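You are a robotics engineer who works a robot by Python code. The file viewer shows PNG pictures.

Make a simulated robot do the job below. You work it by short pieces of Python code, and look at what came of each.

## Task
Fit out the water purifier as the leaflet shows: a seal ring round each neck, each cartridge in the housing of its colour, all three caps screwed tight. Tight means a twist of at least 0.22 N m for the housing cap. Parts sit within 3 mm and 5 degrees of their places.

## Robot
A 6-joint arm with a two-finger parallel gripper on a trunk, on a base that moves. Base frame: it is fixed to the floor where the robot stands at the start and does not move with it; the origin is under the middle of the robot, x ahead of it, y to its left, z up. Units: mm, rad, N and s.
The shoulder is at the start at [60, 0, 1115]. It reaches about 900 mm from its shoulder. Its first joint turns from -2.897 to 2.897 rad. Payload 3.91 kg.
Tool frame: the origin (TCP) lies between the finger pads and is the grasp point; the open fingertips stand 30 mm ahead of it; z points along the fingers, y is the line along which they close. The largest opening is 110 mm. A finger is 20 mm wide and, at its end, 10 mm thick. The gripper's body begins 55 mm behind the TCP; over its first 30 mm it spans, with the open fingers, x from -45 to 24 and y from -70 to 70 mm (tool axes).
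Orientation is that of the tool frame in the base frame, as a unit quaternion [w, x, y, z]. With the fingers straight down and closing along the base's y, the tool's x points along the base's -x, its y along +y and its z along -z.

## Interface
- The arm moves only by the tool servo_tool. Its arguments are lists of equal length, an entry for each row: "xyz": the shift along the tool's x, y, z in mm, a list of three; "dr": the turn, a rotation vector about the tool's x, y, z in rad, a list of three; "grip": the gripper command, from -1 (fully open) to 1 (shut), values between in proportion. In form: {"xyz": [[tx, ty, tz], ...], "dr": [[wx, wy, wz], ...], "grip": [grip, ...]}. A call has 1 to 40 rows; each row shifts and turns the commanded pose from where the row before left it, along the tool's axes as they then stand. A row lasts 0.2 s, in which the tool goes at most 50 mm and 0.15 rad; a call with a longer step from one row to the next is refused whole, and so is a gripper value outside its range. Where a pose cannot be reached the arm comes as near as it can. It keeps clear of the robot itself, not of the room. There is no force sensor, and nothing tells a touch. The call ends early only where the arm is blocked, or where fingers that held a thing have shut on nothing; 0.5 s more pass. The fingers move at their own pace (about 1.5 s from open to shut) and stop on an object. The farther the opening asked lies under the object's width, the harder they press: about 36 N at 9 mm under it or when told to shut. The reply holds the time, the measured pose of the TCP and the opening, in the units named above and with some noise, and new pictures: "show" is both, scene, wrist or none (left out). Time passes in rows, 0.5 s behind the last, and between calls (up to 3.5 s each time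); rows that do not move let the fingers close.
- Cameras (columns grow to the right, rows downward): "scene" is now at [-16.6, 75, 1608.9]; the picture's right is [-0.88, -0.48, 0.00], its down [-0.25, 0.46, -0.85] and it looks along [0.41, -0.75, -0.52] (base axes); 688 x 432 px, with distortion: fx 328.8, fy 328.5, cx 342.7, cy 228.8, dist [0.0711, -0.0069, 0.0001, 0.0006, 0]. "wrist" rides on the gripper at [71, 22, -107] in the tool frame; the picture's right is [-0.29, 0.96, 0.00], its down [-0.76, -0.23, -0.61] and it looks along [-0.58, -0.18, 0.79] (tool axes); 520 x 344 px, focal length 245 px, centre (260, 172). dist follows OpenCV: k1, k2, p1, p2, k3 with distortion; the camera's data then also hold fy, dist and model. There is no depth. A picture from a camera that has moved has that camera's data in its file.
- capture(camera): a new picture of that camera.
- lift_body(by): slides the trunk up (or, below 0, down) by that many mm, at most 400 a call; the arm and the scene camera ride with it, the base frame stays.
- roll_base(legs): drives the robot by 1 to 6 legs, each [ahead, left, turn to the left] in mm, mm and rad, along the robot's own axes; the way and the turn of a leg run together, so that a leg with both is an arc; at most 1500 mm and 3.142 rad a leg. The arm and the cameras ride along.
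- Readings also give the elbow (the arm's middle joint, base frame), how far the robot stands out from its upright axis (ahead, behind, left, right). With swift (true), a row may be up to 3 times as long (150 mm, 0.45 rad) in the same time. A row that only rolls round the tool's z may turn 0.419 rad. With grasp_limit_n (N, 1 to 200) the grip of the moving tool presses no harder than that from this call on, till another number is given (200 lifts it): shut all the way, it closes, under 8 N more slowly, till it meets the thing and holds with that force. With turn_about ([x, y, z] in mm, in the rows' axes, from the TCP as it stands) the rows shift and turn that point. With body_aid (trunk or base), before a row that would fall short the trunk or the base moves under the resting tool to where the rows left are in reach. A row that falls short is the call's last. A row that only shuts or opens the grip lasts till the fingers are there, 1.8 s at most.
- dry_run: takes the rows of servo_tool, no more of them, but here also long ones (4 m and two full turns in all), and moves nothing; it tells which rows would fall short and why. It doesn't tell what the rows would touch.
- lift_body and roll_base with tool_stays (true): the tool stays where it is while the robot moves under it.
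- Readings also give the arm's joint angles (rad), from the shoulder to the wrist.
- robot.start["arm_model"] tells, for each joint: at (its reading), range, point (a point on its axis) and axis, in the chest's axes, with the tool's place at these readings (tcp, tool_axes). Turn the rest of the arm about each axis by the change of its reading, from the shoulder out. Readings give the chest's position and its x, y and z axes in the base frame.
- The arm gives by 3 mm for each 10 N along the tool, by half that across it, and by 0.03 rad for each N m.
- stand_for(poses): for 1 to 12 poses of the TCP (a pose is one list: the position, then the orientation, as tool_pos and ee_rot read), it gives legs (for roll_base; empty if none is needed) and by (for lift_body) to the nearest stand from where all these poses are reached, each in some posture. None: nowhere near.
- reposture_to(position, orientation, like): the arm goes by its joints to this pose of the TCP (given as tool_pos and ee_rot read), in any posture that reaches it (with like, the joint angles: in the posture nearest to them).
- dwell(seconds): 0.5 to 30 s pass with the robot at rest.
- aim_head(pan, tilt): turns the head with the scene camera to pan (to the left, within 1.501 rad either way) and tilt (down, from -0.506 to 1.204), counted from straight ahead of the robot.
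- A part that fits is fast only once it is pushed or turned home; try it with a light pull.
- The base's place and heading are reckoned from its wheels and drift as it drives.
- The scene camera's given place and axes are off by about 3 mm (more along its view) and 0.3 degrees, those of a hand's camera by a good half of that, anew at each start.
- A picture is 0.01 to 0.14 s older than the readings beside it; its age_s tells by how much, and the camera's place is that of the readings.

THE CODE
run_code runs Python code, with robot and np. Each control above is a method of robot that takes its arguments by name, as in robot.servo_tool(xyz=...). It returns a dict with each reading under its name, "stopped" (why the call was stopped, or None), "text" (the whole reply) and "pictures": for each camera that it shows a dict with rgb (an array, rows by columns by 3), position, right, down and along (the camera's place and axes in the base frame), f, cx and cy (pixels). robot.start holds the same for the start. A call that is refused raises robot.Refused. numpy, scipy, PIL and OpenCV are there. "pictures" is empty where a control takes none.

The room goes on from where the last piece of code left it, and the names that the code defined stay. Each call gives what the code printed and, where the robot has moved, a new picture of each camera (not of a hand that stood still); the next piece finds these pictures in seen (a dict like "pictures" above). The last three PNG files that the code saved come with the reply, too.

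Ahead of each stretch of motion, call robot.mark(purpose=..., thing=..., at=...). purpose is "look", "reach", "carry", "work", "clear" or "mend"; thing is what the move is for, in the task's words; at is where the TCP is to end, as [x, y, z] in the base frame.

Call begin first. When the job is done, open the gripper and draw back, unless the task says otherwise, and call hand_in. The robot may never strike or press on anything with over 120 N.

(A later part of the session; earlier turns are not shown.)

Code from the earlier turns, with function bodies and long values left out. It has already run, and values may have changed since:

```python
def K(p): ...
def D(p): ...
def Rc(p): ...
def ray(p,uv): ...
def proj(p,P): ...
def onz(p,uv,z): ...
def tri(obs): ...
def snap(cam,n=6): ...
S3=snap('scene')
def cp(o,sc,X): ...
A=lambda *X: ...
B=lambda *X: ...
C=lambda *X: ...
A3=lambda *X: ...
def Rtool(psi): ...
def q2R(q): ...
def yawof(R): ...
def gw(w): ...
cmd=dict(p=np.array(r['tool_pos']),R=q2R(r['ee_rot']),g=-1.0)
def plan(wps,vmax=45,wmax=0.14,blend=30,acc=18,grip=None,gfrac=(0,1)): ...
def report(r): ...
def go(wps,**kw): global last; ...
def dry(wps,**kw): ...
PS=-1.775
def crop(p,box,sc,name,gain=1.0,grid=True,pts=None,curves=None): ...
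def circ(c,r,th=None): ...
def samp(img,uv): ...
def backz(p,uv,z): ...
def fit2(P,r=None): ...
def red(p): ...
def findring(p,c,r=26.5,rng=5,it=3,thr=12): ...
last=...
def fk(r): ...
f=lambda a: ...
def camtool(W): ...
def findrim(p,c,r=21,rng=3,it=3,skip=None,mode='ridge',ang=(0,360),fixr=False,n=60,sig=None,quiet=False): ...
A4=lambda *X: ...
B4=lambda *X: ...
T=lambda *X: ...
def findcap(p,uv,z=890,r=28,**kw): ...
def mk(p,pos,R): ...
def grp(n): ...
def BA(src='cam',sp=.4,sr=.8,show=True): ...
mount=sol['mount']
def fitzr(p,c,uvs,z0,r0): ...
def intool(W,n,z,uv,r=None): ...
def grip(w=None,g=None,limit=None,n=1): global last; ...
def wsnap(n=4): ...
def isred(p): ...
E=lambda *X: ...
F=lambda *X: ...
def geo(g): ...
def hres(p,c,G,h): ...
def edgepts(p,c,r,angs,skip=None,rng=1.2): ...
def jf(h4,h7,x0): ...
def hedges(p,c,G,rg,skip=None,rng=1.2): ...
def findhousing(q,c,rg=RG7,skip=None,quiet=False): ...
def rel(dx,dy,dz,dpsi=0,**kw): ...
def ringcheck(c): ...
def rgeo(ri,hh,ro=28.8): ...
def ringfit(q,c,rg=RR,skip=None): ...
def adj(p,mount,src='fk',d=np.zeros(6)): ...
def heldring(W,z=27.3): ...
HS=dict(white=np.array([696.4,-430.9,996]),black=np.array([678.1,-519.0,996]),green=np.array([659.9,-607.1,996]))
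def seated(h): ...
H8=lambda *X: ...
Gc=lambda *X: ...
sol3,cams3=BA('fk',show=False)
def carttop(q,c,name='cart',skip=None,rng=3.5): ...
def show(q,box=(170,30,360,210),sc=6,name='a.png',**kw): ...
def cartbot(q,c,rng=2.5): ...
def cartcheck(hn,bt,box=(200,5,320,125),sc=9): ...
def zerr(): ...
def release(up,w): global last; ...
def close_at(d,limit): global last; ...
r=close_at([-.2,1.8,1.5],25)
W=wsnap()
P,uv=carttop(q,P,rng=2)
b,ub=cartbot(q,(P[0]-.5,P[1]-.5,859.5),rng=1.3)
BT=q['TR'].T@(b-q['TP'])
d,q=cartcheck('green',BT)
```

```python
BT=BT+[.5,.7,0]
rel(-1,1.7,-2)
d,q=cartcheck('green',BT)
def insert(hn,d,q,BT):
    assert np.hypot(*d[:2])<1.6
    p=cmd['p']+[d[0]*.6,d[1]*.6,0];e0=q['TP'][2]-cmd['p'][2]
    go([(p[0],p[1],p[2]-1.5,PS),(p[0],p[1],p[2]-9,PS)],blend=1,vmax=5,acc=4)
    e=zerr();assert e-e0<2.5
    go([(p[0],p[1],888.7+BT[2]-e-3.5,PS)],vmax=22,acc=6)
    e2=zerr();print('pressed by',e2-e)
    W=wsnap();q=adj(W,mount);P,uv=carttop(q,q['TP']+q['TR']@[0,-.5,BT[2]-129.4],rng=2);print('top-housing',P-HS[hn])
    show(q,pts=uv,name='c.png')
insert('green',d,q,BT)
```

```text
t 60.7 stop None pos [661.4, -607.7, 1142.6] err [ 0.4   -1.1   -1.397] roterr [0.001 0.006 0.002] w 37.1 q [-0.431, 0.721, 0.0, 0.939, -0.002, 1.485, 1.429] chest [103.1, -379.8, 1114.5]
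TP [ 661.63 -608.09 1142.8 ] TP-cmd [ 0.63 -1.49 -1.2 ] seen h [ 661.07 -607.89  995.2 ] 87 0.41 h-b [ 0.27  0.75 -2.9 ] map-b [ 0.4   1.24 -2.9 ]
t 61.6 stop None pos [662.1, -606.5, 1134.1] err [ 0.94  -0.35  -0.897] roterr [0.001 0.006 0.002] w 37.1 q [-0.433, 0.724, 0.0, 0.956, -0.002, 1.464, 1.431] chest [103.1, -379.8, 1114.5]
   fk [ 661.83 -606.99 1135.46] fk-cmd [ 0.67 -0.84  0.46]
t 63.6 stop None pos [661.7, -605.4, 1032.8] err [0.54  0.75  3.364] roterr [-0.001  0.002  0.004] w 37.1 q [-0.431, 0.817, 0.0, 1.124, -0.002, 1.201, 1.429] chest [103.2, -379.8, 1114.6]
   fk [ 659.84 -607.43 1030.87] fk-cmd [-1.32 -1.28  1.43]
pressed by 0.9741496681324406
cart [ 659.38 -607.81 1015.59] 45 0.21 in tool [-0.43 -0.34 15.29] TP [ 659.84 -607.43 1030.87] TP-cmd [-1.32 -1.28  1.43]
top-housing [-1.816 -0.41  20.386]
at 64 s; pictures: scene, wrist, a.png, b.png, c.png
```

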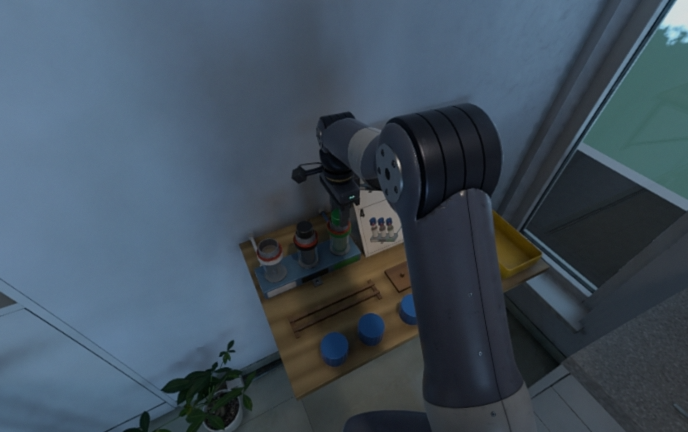

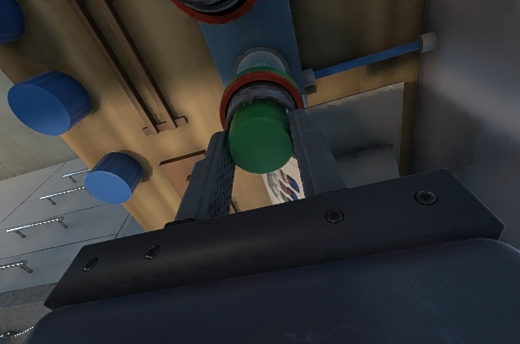

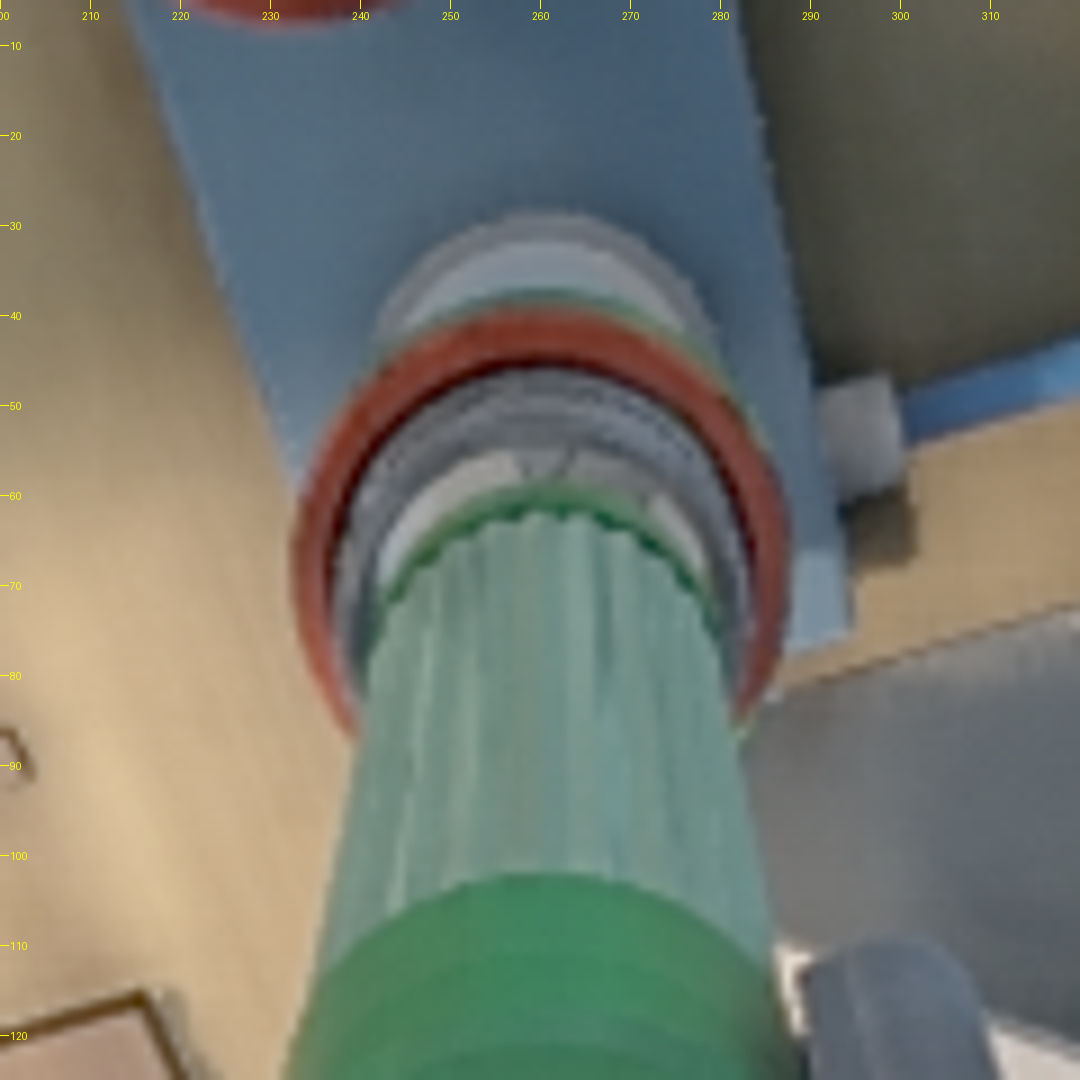

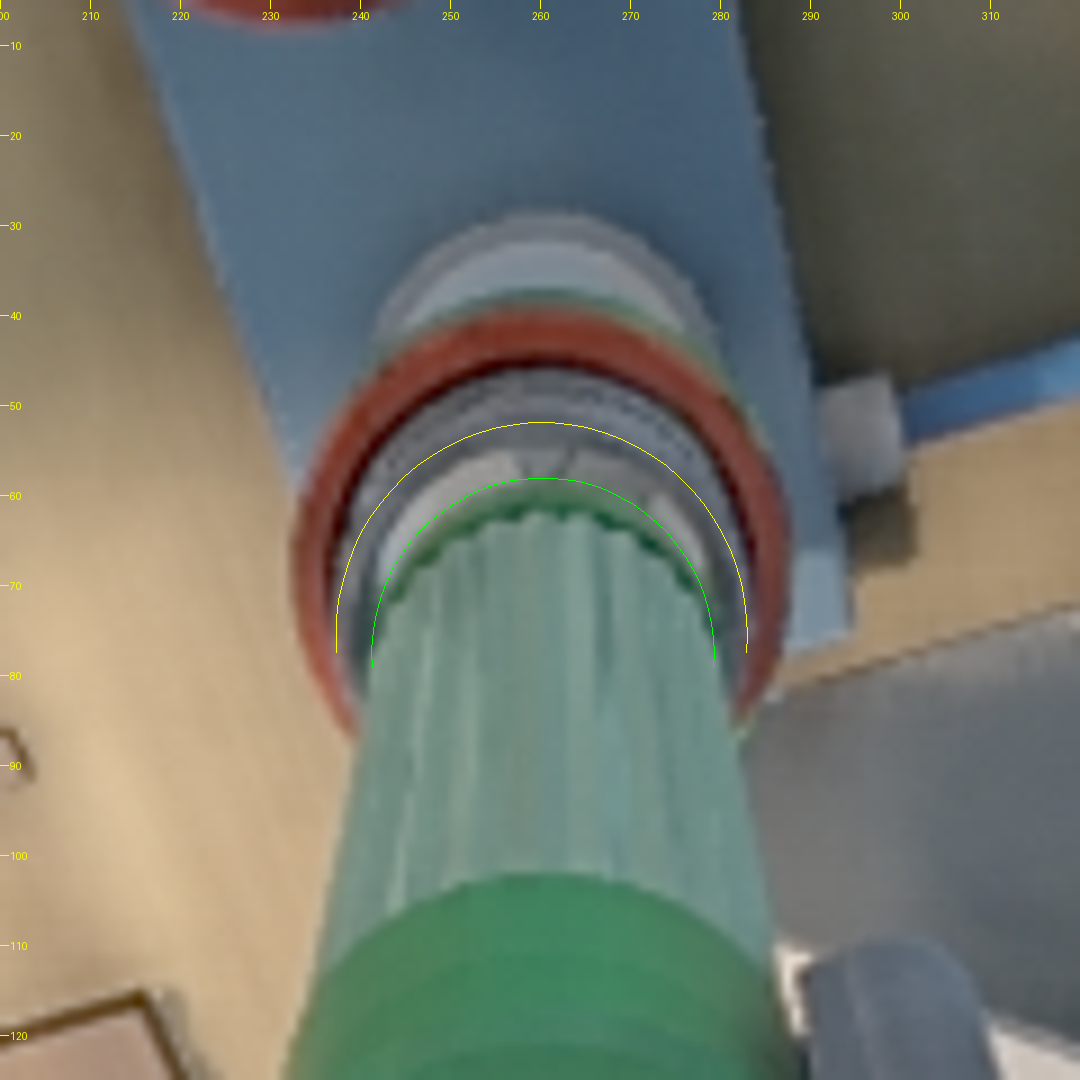

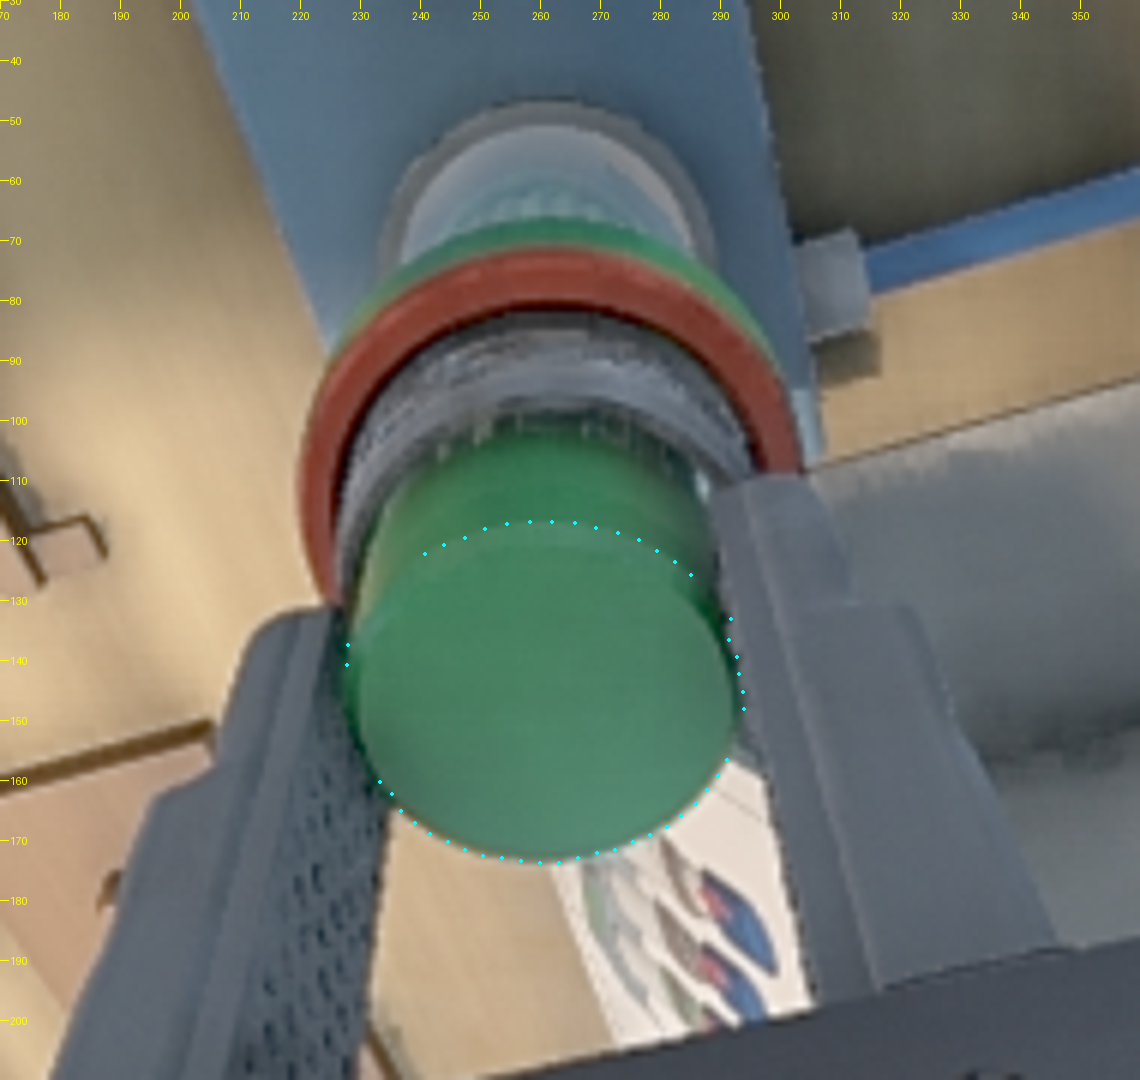

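```python
robot.mark(purpose="clear",thing="green cartridge",at=[661,-607,1080])
r=release(3,56);assert r['gripper_width']>48
robot.mark(purpose="reach",thing="white cartridge",at=[475,-825,1005])
go([(661.2,-606.5,1085,PS),(475,-824.6,1066,PS),(475,-824.6,1006.2,PS)],blend=[28,32])
W=wsnap();q=adj(W,mount);P,uv=carttop(q,(474.8,-824.6,989));b,ub=cartbot(q,(P[0]-.5,P[1]-.5,859.5),rng=1.3)
show(q,pts=np.vstack([uv,ub]));crop(snap('scene'),(240,130,500,300),5,'b.png',1.5)
```

```text
t 64.3 stop None pos [659.1, -604.1, 1032.9] err [-2.06   2.05   0.464] roterr [-0.003  0.003  0.004] w 56.3 q [-0.435, 0.813, 0.0, 1.127, -0.003, 1.203, 1.433] chest [103.1, -379.8, 1114.5]
t 67.3 stop None pos [475.0, -826.8, 1005.9] err [ 0.  -2.2 -0.3] roterr [-0.001  0.002  0.004] w 56.3 q [0.11, 0.791, 0.0, 1.258, -0.003, 1.093, 0.888] chest [102.6, -380.4, 1114.5]
cart [ 476.57 -822.07  990.02] 42 0.18 in tool [ 5.64  1.11 15.34] TP [ 474.38 -827.34 1005.37] TP-cmd [-0.62 -2.74 -0.83]
bottom [ 476.62 -822.92  859.5 ] 25 0.19 in tool [  5.12   1.54 145.86]
at 67 s; pictures: scene, wrist, a.png, b.png
```

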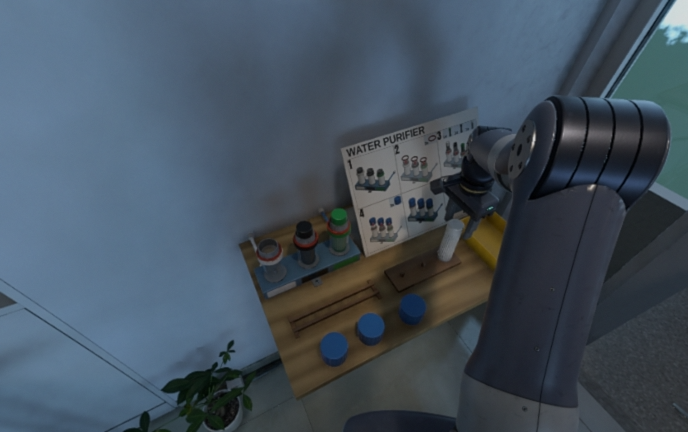

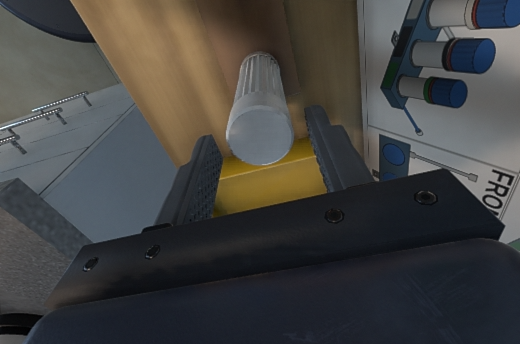

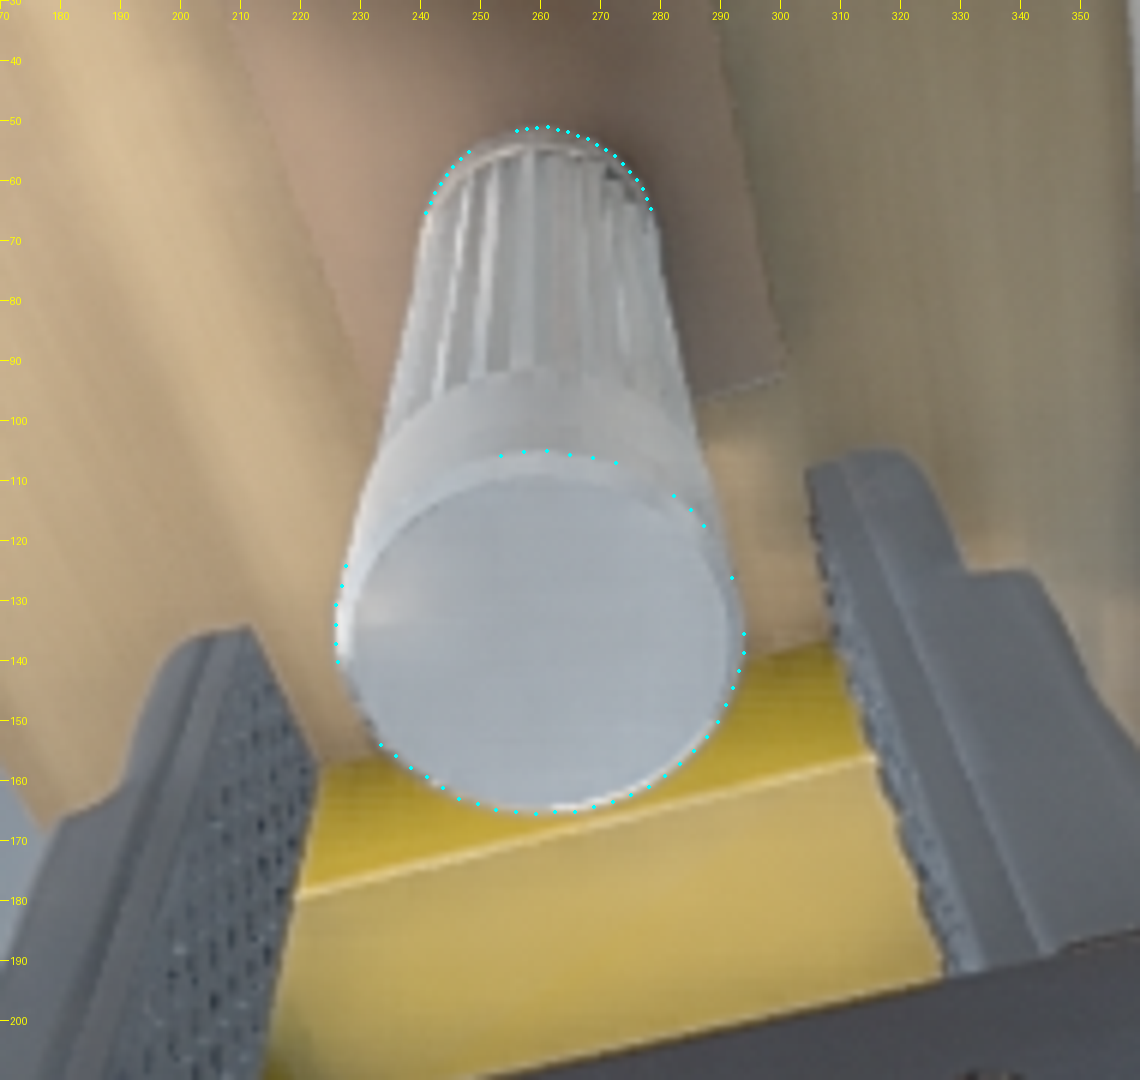

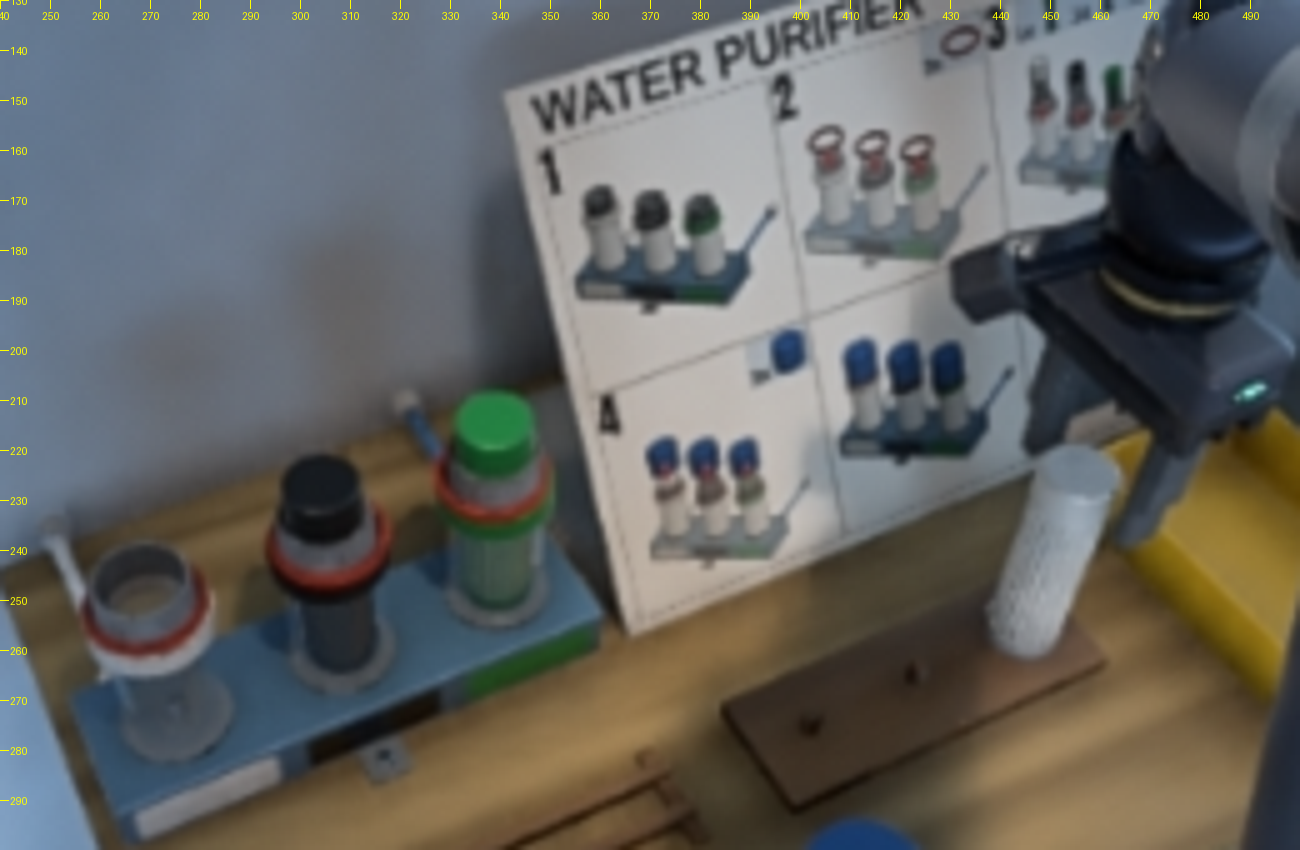

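```python
r=close_at([1.4,3.6,-.3],25)
assert 33<r['gripper_width']<39
W=wsnap();q=adj(W,mount);P,uv=carttop(q,P,rng=2);b,ub=cartbot(q,(b[0],b[1],859.5),rng=1.3)
show(q,pts=np.vstack([uv,ub]),name='c.png')
BT=q['TR'].T@(b-q['TP'])
assert abs(BT[0])<3.5
robot.mark(purpose="carry",thing="white cartridge into the white housing",at=[696,-431,1033])
t=HS['white']-Rtool(PS)@[BT[0],BT[1],0]+[.3,-1,0]
go([(476.4,-821,1192,PS),(t[0],t[1],1184,PS),(t[0],t[1],996+BT[2]+6.5,PS)],blend=[90,24])
d,q=cartcheck('white',BT)
```

```text
t 68.4 stop None pos [477.2, -821.4, 1004.9] err [ 0.8 -0.4 -1. ] roterr [-0.001  0.007  0.002] w 36.8 q [0.099, 0.787, 0.0, 1.265, -0.005, 1.091, 0.899] chest [102.5, -380.3, 1114.6]
cart [ 475.11 -826.4   984.  ] 45 0.25 in tool [-4.29 -1.24 21.65] TP [ 477.31 -822.41 1005.63] TP-cmd [ 0.91 -1.41 -0.27]
bottom [ 476.88 -822.78  859.5 ] 20 0.22 in tool [ -0.04   0.42 146.13]
t 72.8 stop None pos [697.6, -430.0, 1146.9] err [ 1.299  1.772 -1.733] roterr [-0.001  0.007  0.002] w 36.8 q [-0.761, 0.726, 0.0, 0.916, -0.002, 1.503, 1.758] chest [102.3, -379.2, 1115.2]
TP [ 695.71 -430.08 1148.37] TP-cmd [-0.59  1.69 -0.26] seen h [ 696.59 -431.03  996.  ] 69 0.48 h-b [ 1.12 -0.65 -6.24] map-b [ 0.93 -0.52 -6.24]
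at 73 s; pictures: scene, wrist, c.png, a.png, b.png
```

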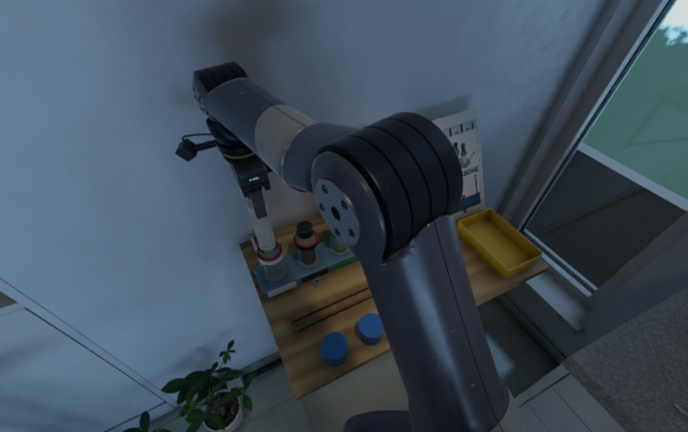

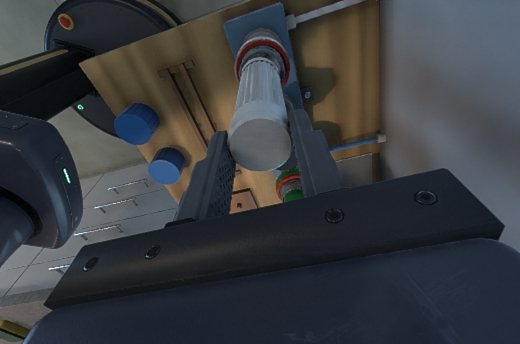

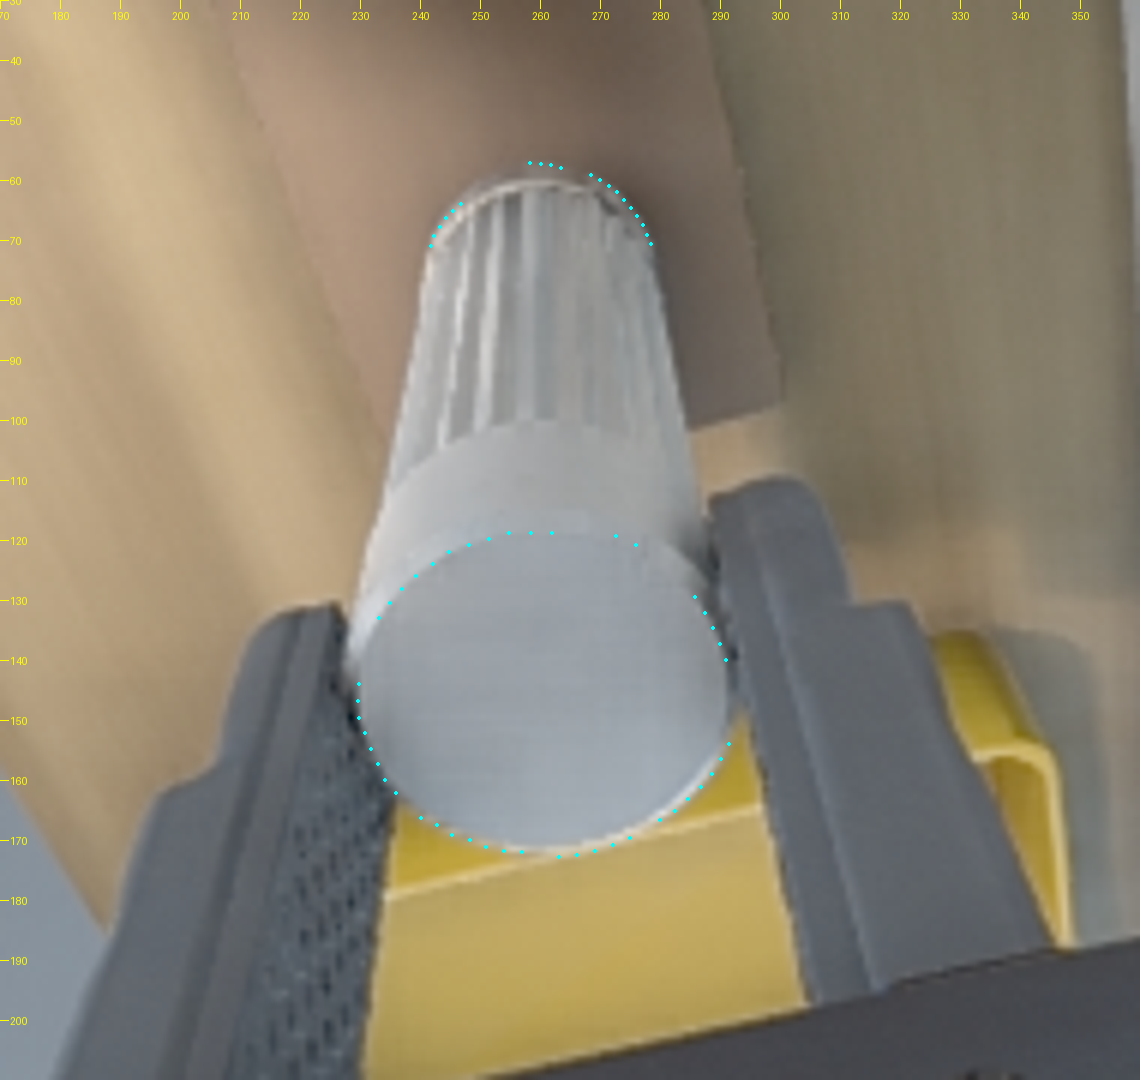

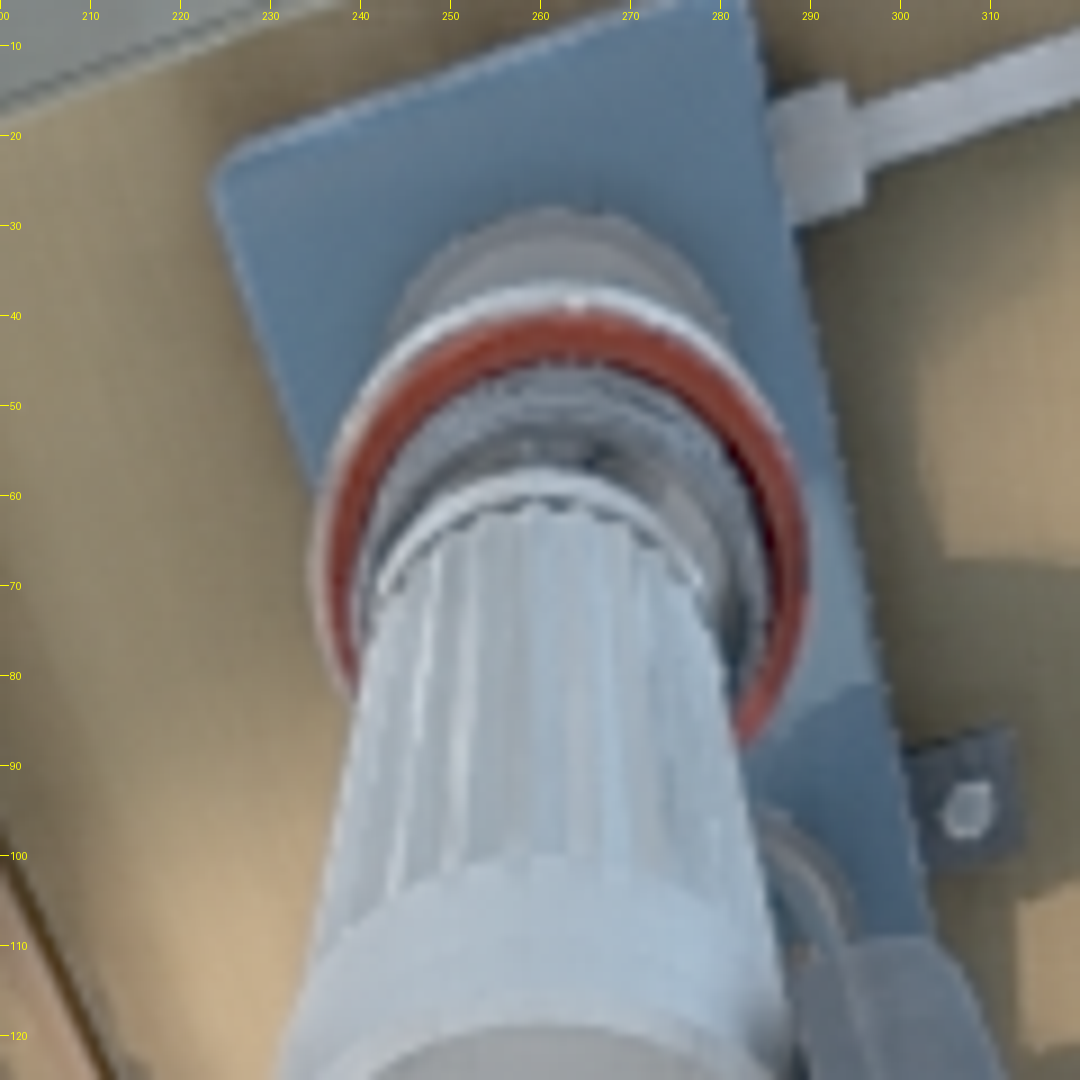

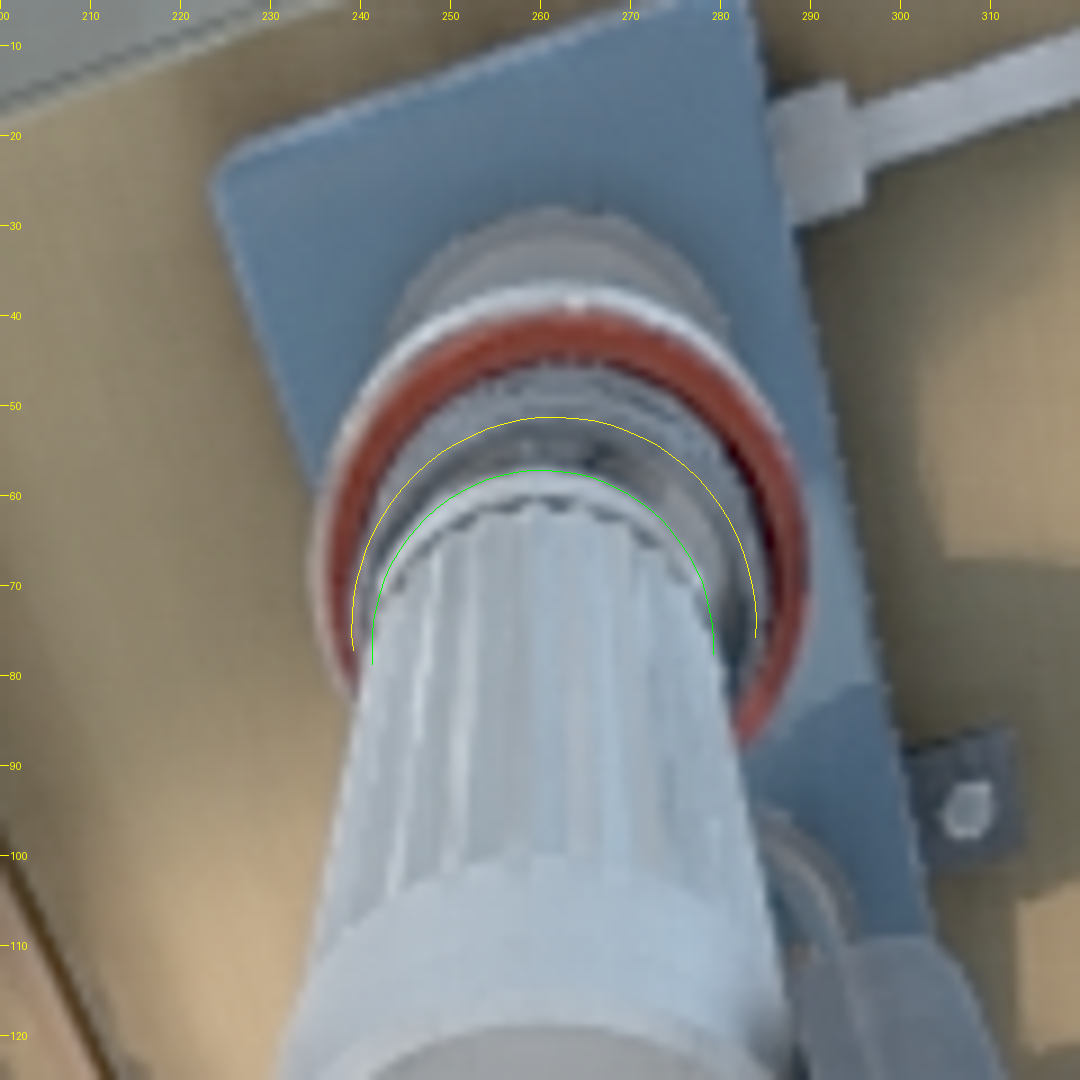

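```python
p=cmd['p']+[1.4,0,0];e0=q['TP'][2]-cmd['p'][2]
go([(p[0],p[1],p[2]-4,PS),(p[0],p[1],p[2]-12.5,PS)],blend=1,vmax=5,acc=4)
e=zerr();assert e-e0<2.5
go([(p[0]+.4,p[1]+.3,888.7+BT[2]-e-4,PS)],vmax=22,acc=6)
e2=zerr();print('pressed by',e2-e)
W=wsnap();q=adj(W,mount);P,uv=carttop(q,q['TP']+q['TR']@[0,-.5,BT[2]-129.4],rng=1.2);print('top-housing',P-HS['white'])
Wwhite=W
show(q,pts=uv,name='c.png');crop(snap('scene'),(220,180,360,300),8,'b.png',1.7)
```

```text
t 74.0 stop None pos [697.0, -431.0, 1135.6] err [-0.701  0.772 -0.533] roterr [0.001 0.006 0.002] w 36.8 q [-0.757, 0.733, 0.0, 0.942, 0.0, 1.47, 1.756] chest [102.3, -379.1, 1115.2]
   fk [ 695.76 -431.78 1135.83] fk-cmd [-1.95 -0.01 -0.3 ]
t 76.1 stop None pos [697.4, -431.0, 1032.3] err [-0.701  0.472  1.168] roterr [0.002 0.001 0.002] w 36.8 q [-0.756, 0.827, 0.0, 1.1, 0.0, 1.216, 1.754] chest [102.3, -378.9, 1115.3]
   fk [ 695.75 -432.13 1033.43] fk-cmd [-2.35 -0.66  2.3 ]
pressed by 2.6014585315363092
cart [ 695.   -432.87 1015.63] 60 0.68 in tool [-0.83 -0.52 17.81] TP [ 695.75 -432.13 1033.43] TP-cmd [-2.35 -0.66  2.3 ]
top-housing [-1.404 -1.965 19.631]
at 76 s; pictures: scene, wrist, c.png, b.png
```

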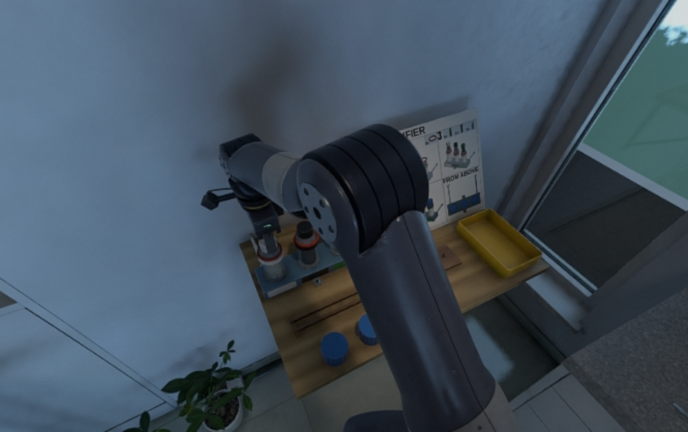

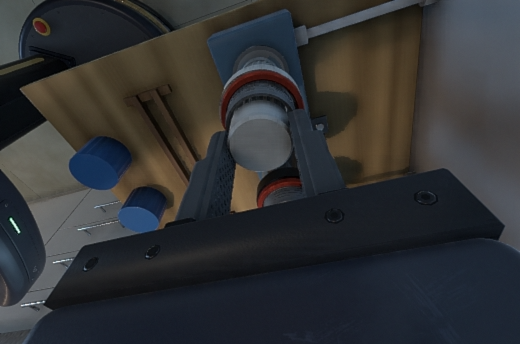

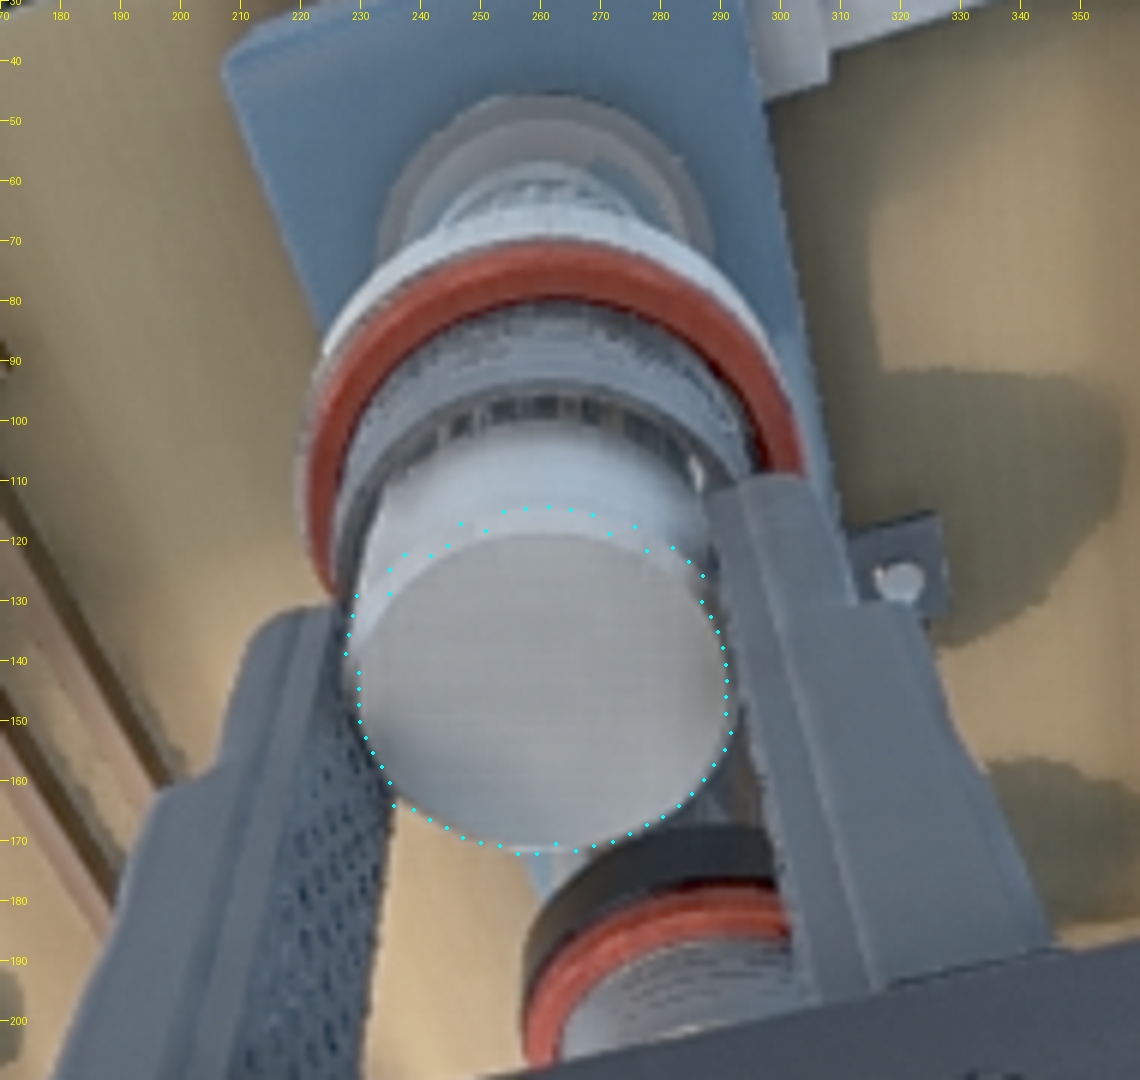

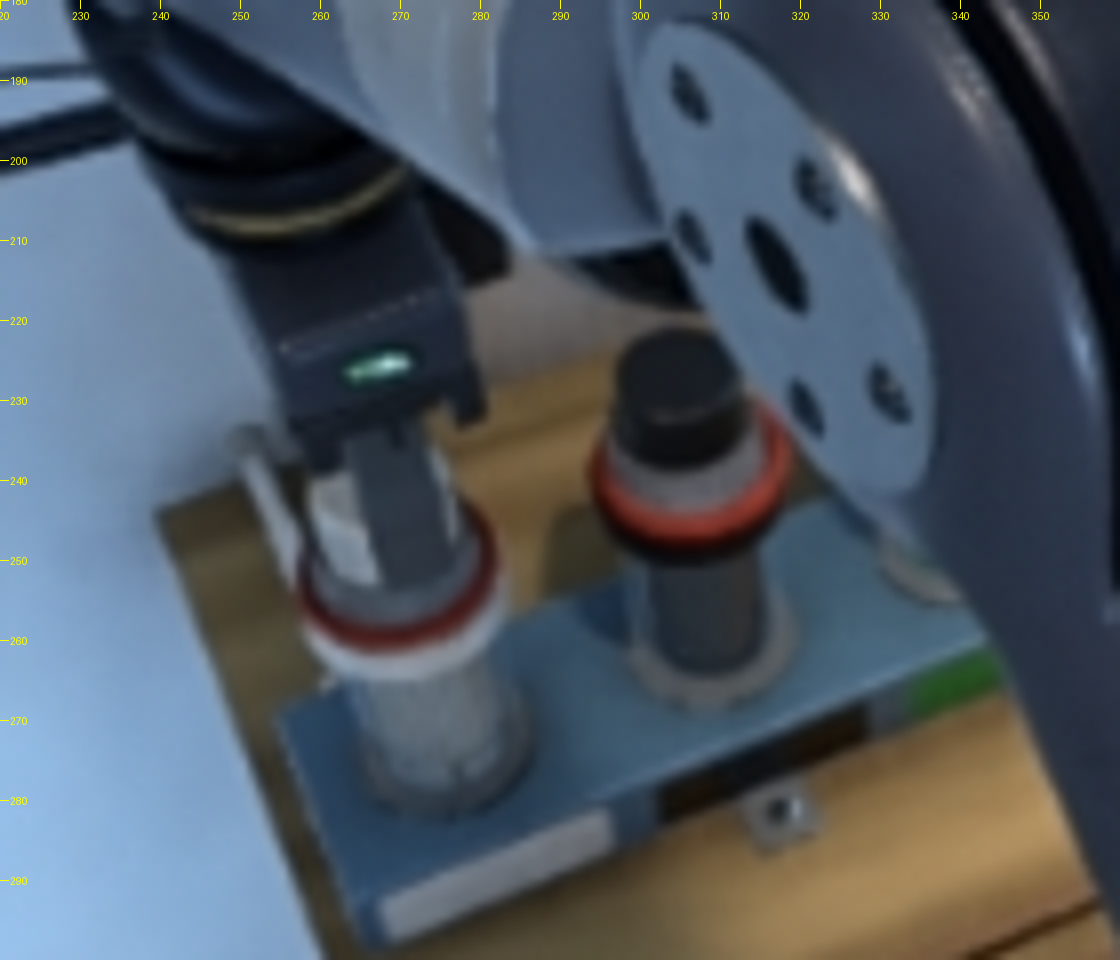

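```python
robot.mark(purpose="clear",thing="white cartridge",at=[697,-431,1080])
r=release(3.5,74);assert r['gripper_width']>60
P0=2.85
wp=[(698,-431.5,1082,PS+.45),(457,-433.6,1030,P0-1.0),(457,-433.6,895.5,P0)]
dry(wp,blend=[26,70],wmax=.147)
robot.mark(purpose="reach",thing="first housing cap",at=[456,-433.6,895])
go(wp,blend=[26,70],wmax=.147)
RCAP=28.75
def captop(q,c,rng=3.5,skip=None):
    uv=findrim(q,c,r=RCAP,mode='edge',rng=rng,skip=skip,quiet=True);a,e=fit2(backz(q,uv,c[2]));a0=a.copy()
    z=q['position'][2]-(q['position'][2]-c[2])*RCAP/a[2];a,e=fit2(backz(q,uv,z));P=np.r_[a[:2],z]
    print('cap',P.round(2),'at given z',a0.round(2),len(uv),e.std().round(2),'in tool',(q['TR'].T@(P-q['TP'])).round(2),'TP',q['TP'].round(2),'TP-cmd',(q['TP']-q['cp']).round(2));return P,uv
W=wsnap();q=adj(W,mount);P,uv=captop(q,(456,-433.6,891.5))
show(q,(150,50,380,230),6,pts=uv);crop(snap('scene'),(220,180,440,400),5,'b.png',1.7)
```

```text
t 77.0 stop None pos [696.1, -433.3, 1033.7] err [-2.001 -1.828 -0.932] roterr [0.    0.003 0.002] w 73.8 q [-0.756, 0.824, 0.0, 1.101, 0.0, 1.218, 1.752] chest [102.3, -379.2, 1115.2]
34 every row is in reach
t 84.2 stop None pos [453.4, -434.9, 895.1] err [-3.6 -1.3 -0.4] roterr [0.003 0.004 0.   ] w 73.8 q [-0.733, 0.665, 0.0, 2.059, 0.002, 0.419, -2.894] chest [101.8, -379.2, 1115.2]
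cap [ 453.8  -434.64  891.19] at given z [ 453.97 -434.75   28.67] 60 2.32 in tool [ 0.88 -0.22  4.78] TP [ 452.91 -434.59  895.98] TP-cmd [-4.09 -0.99  0.48]
at 84 s; pictures: scene, wrist, a.png, b.png
```

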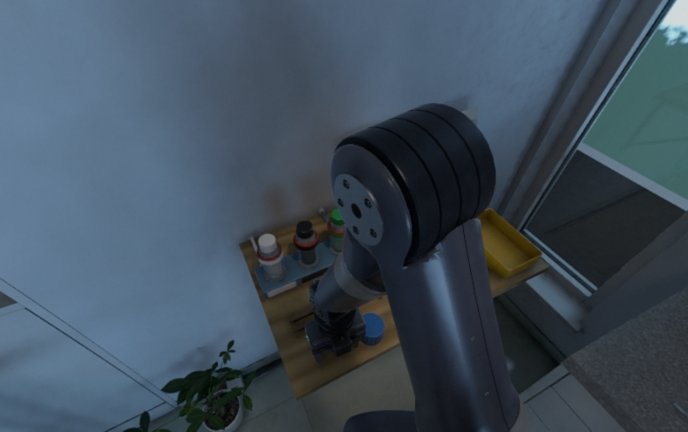

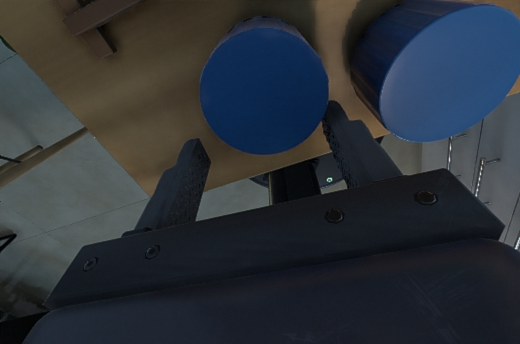

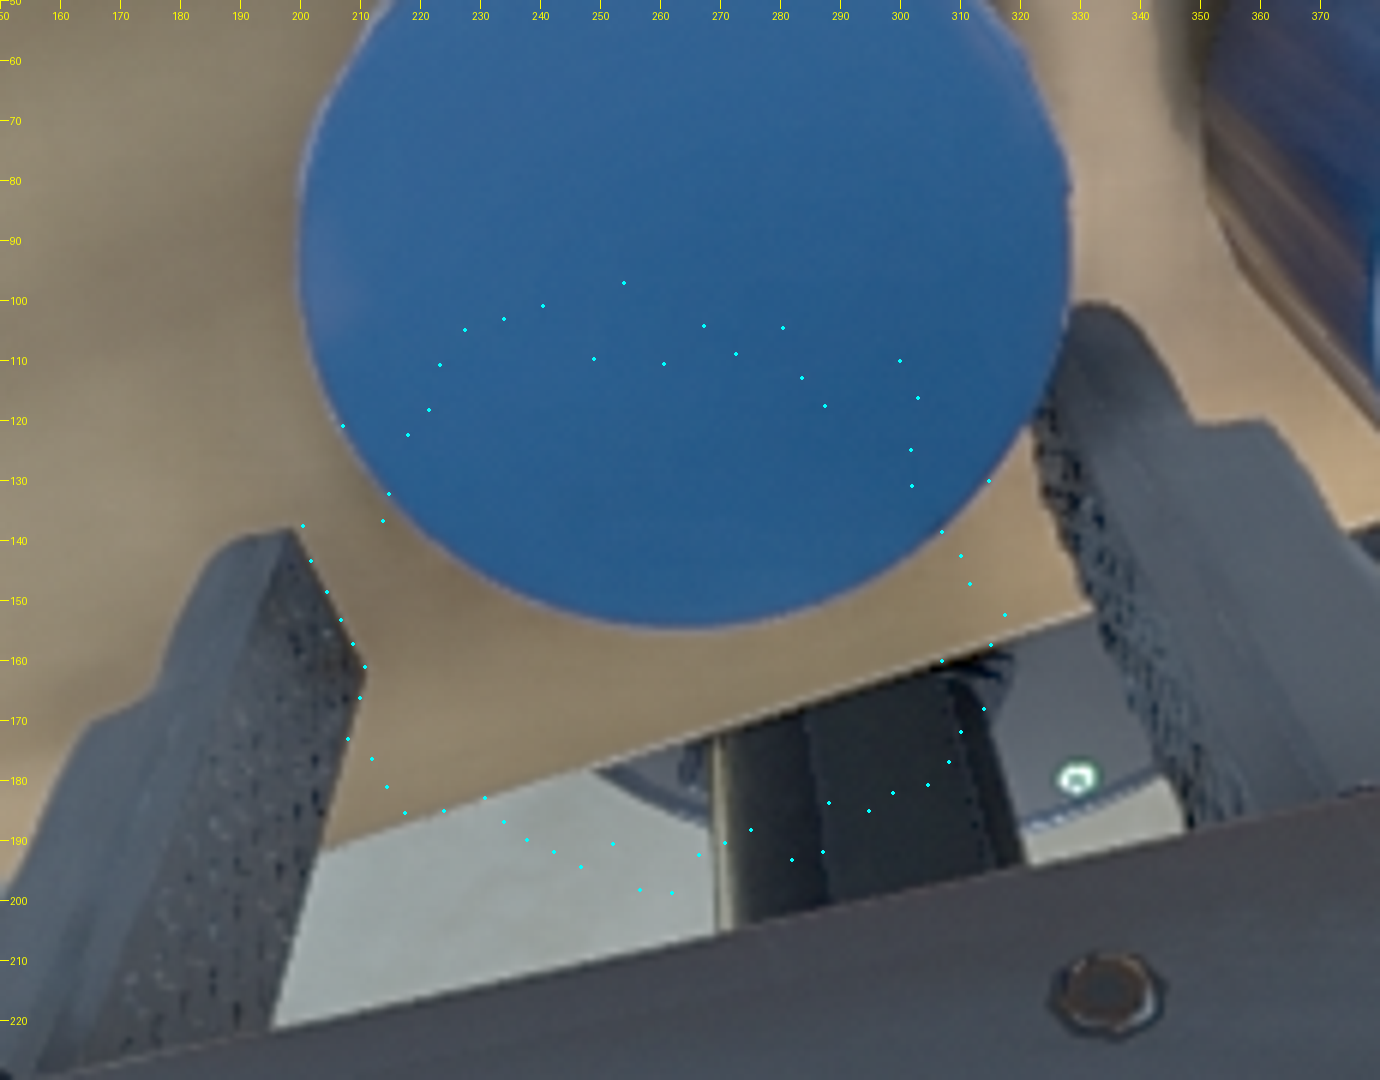

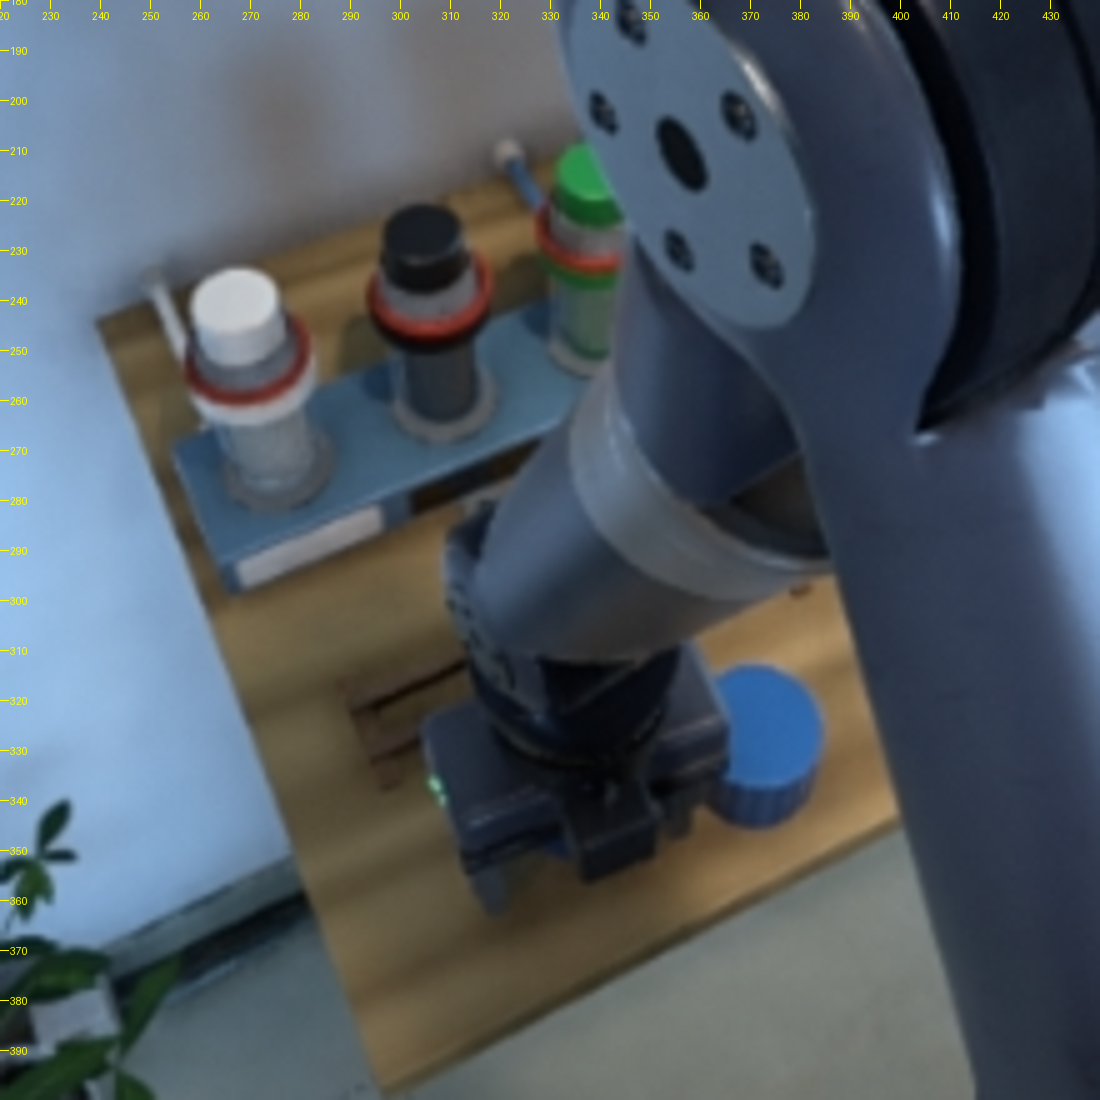

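```python
cs=[proj(q,circ((*sol3[n],891.5),28.75)) for n in['cap1','cap2']]
print(proj(q,[sol3[k] for k in['footA','footB','railB','shelfFL']]))
show(q,(0,0,520,344),3,'a.png',curves=cs,pts=proj(q,[sol3[k] for k in['footA','footB','railB','shelfFL']]))
P1,uv=captop(q,onz(q,(264,90),891.5));P2,uv=captop(q,onz(q,(455,72),891.5))
Sn=snap('scene');cS=cams3['S3']
crop(Sn,(270,270,420,400),8,'b.png',2,curves=[proj(cS,circ((*sol3[n],891.5),28.75)) for n in['cap1','cap2']]+[proj(cS,circ(P1,28.75))],pts=proj(cS,[q['TP']+q['TR']@[x,y,29] for x in(-9,9) for y in(-37,37,-47,47)]))
crop(S3,(270,270,420,400),8,'c.png',2,curves=[proj(cS,circ((*sol3[n],891.5),28.75)) for n in['cap1','cap2']]+[proj(cS,circ(P1,28.75))])
print(last['text'])
```

```text
[[ -7.953 -93.245]
 [ 93.557  54.732]
 [ 65.091  22.566]
 [159.337 205.041]]
cap [ 478.14 -452.92  892.54] at given z [ 477.78 -452.72   29.03] 57 0.1 in tool [29.47 10.23  3.33] TP [ 452.91 -434.59  895.98] TP-cmd [-4.09 -0.99  0.48]
cap [ 439.54 -523.78  892.28] at given z [ 439.   -524.14   28.96] 43 0.21 in tool [13.05 89.24  3.79] TP [ 452.91 -434.59  895.98] TP-cmd [-4.09 -0.99  0.48]
time: 84.2
tool_pos: [453.4, -434.9, 895.1]
ee_rot: [-0.001, 0.989, -0.145, -0.002]
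gripper_width: 73.8
joint angles: [-0.733, 0.665, 0.0, 2.059, 0.002, 0.419, -2.894]
elbow: [343.0, -428.5, 1421.5]
joints allow a turn about the tool's z of: [5.934, 0.0]
trunk travel left (down, up): [-555.0, 35.0]
robot x, y, heading: [100.8, -378.7, -0.773]
stands out: [389.0, 296.0, 296.0, 296.0]
chest position: [101.8, -379.2, 1115.2]
chest axes: [[0.7139, -0.7003, -0.0004], [0.7003, 0.7139, -0.0011], [0.0011, 0.0005, 1.0]]
head pan, tilt: [0.099, 0.848]
at 84 s; pictures: a.png, b.png, c.png
```

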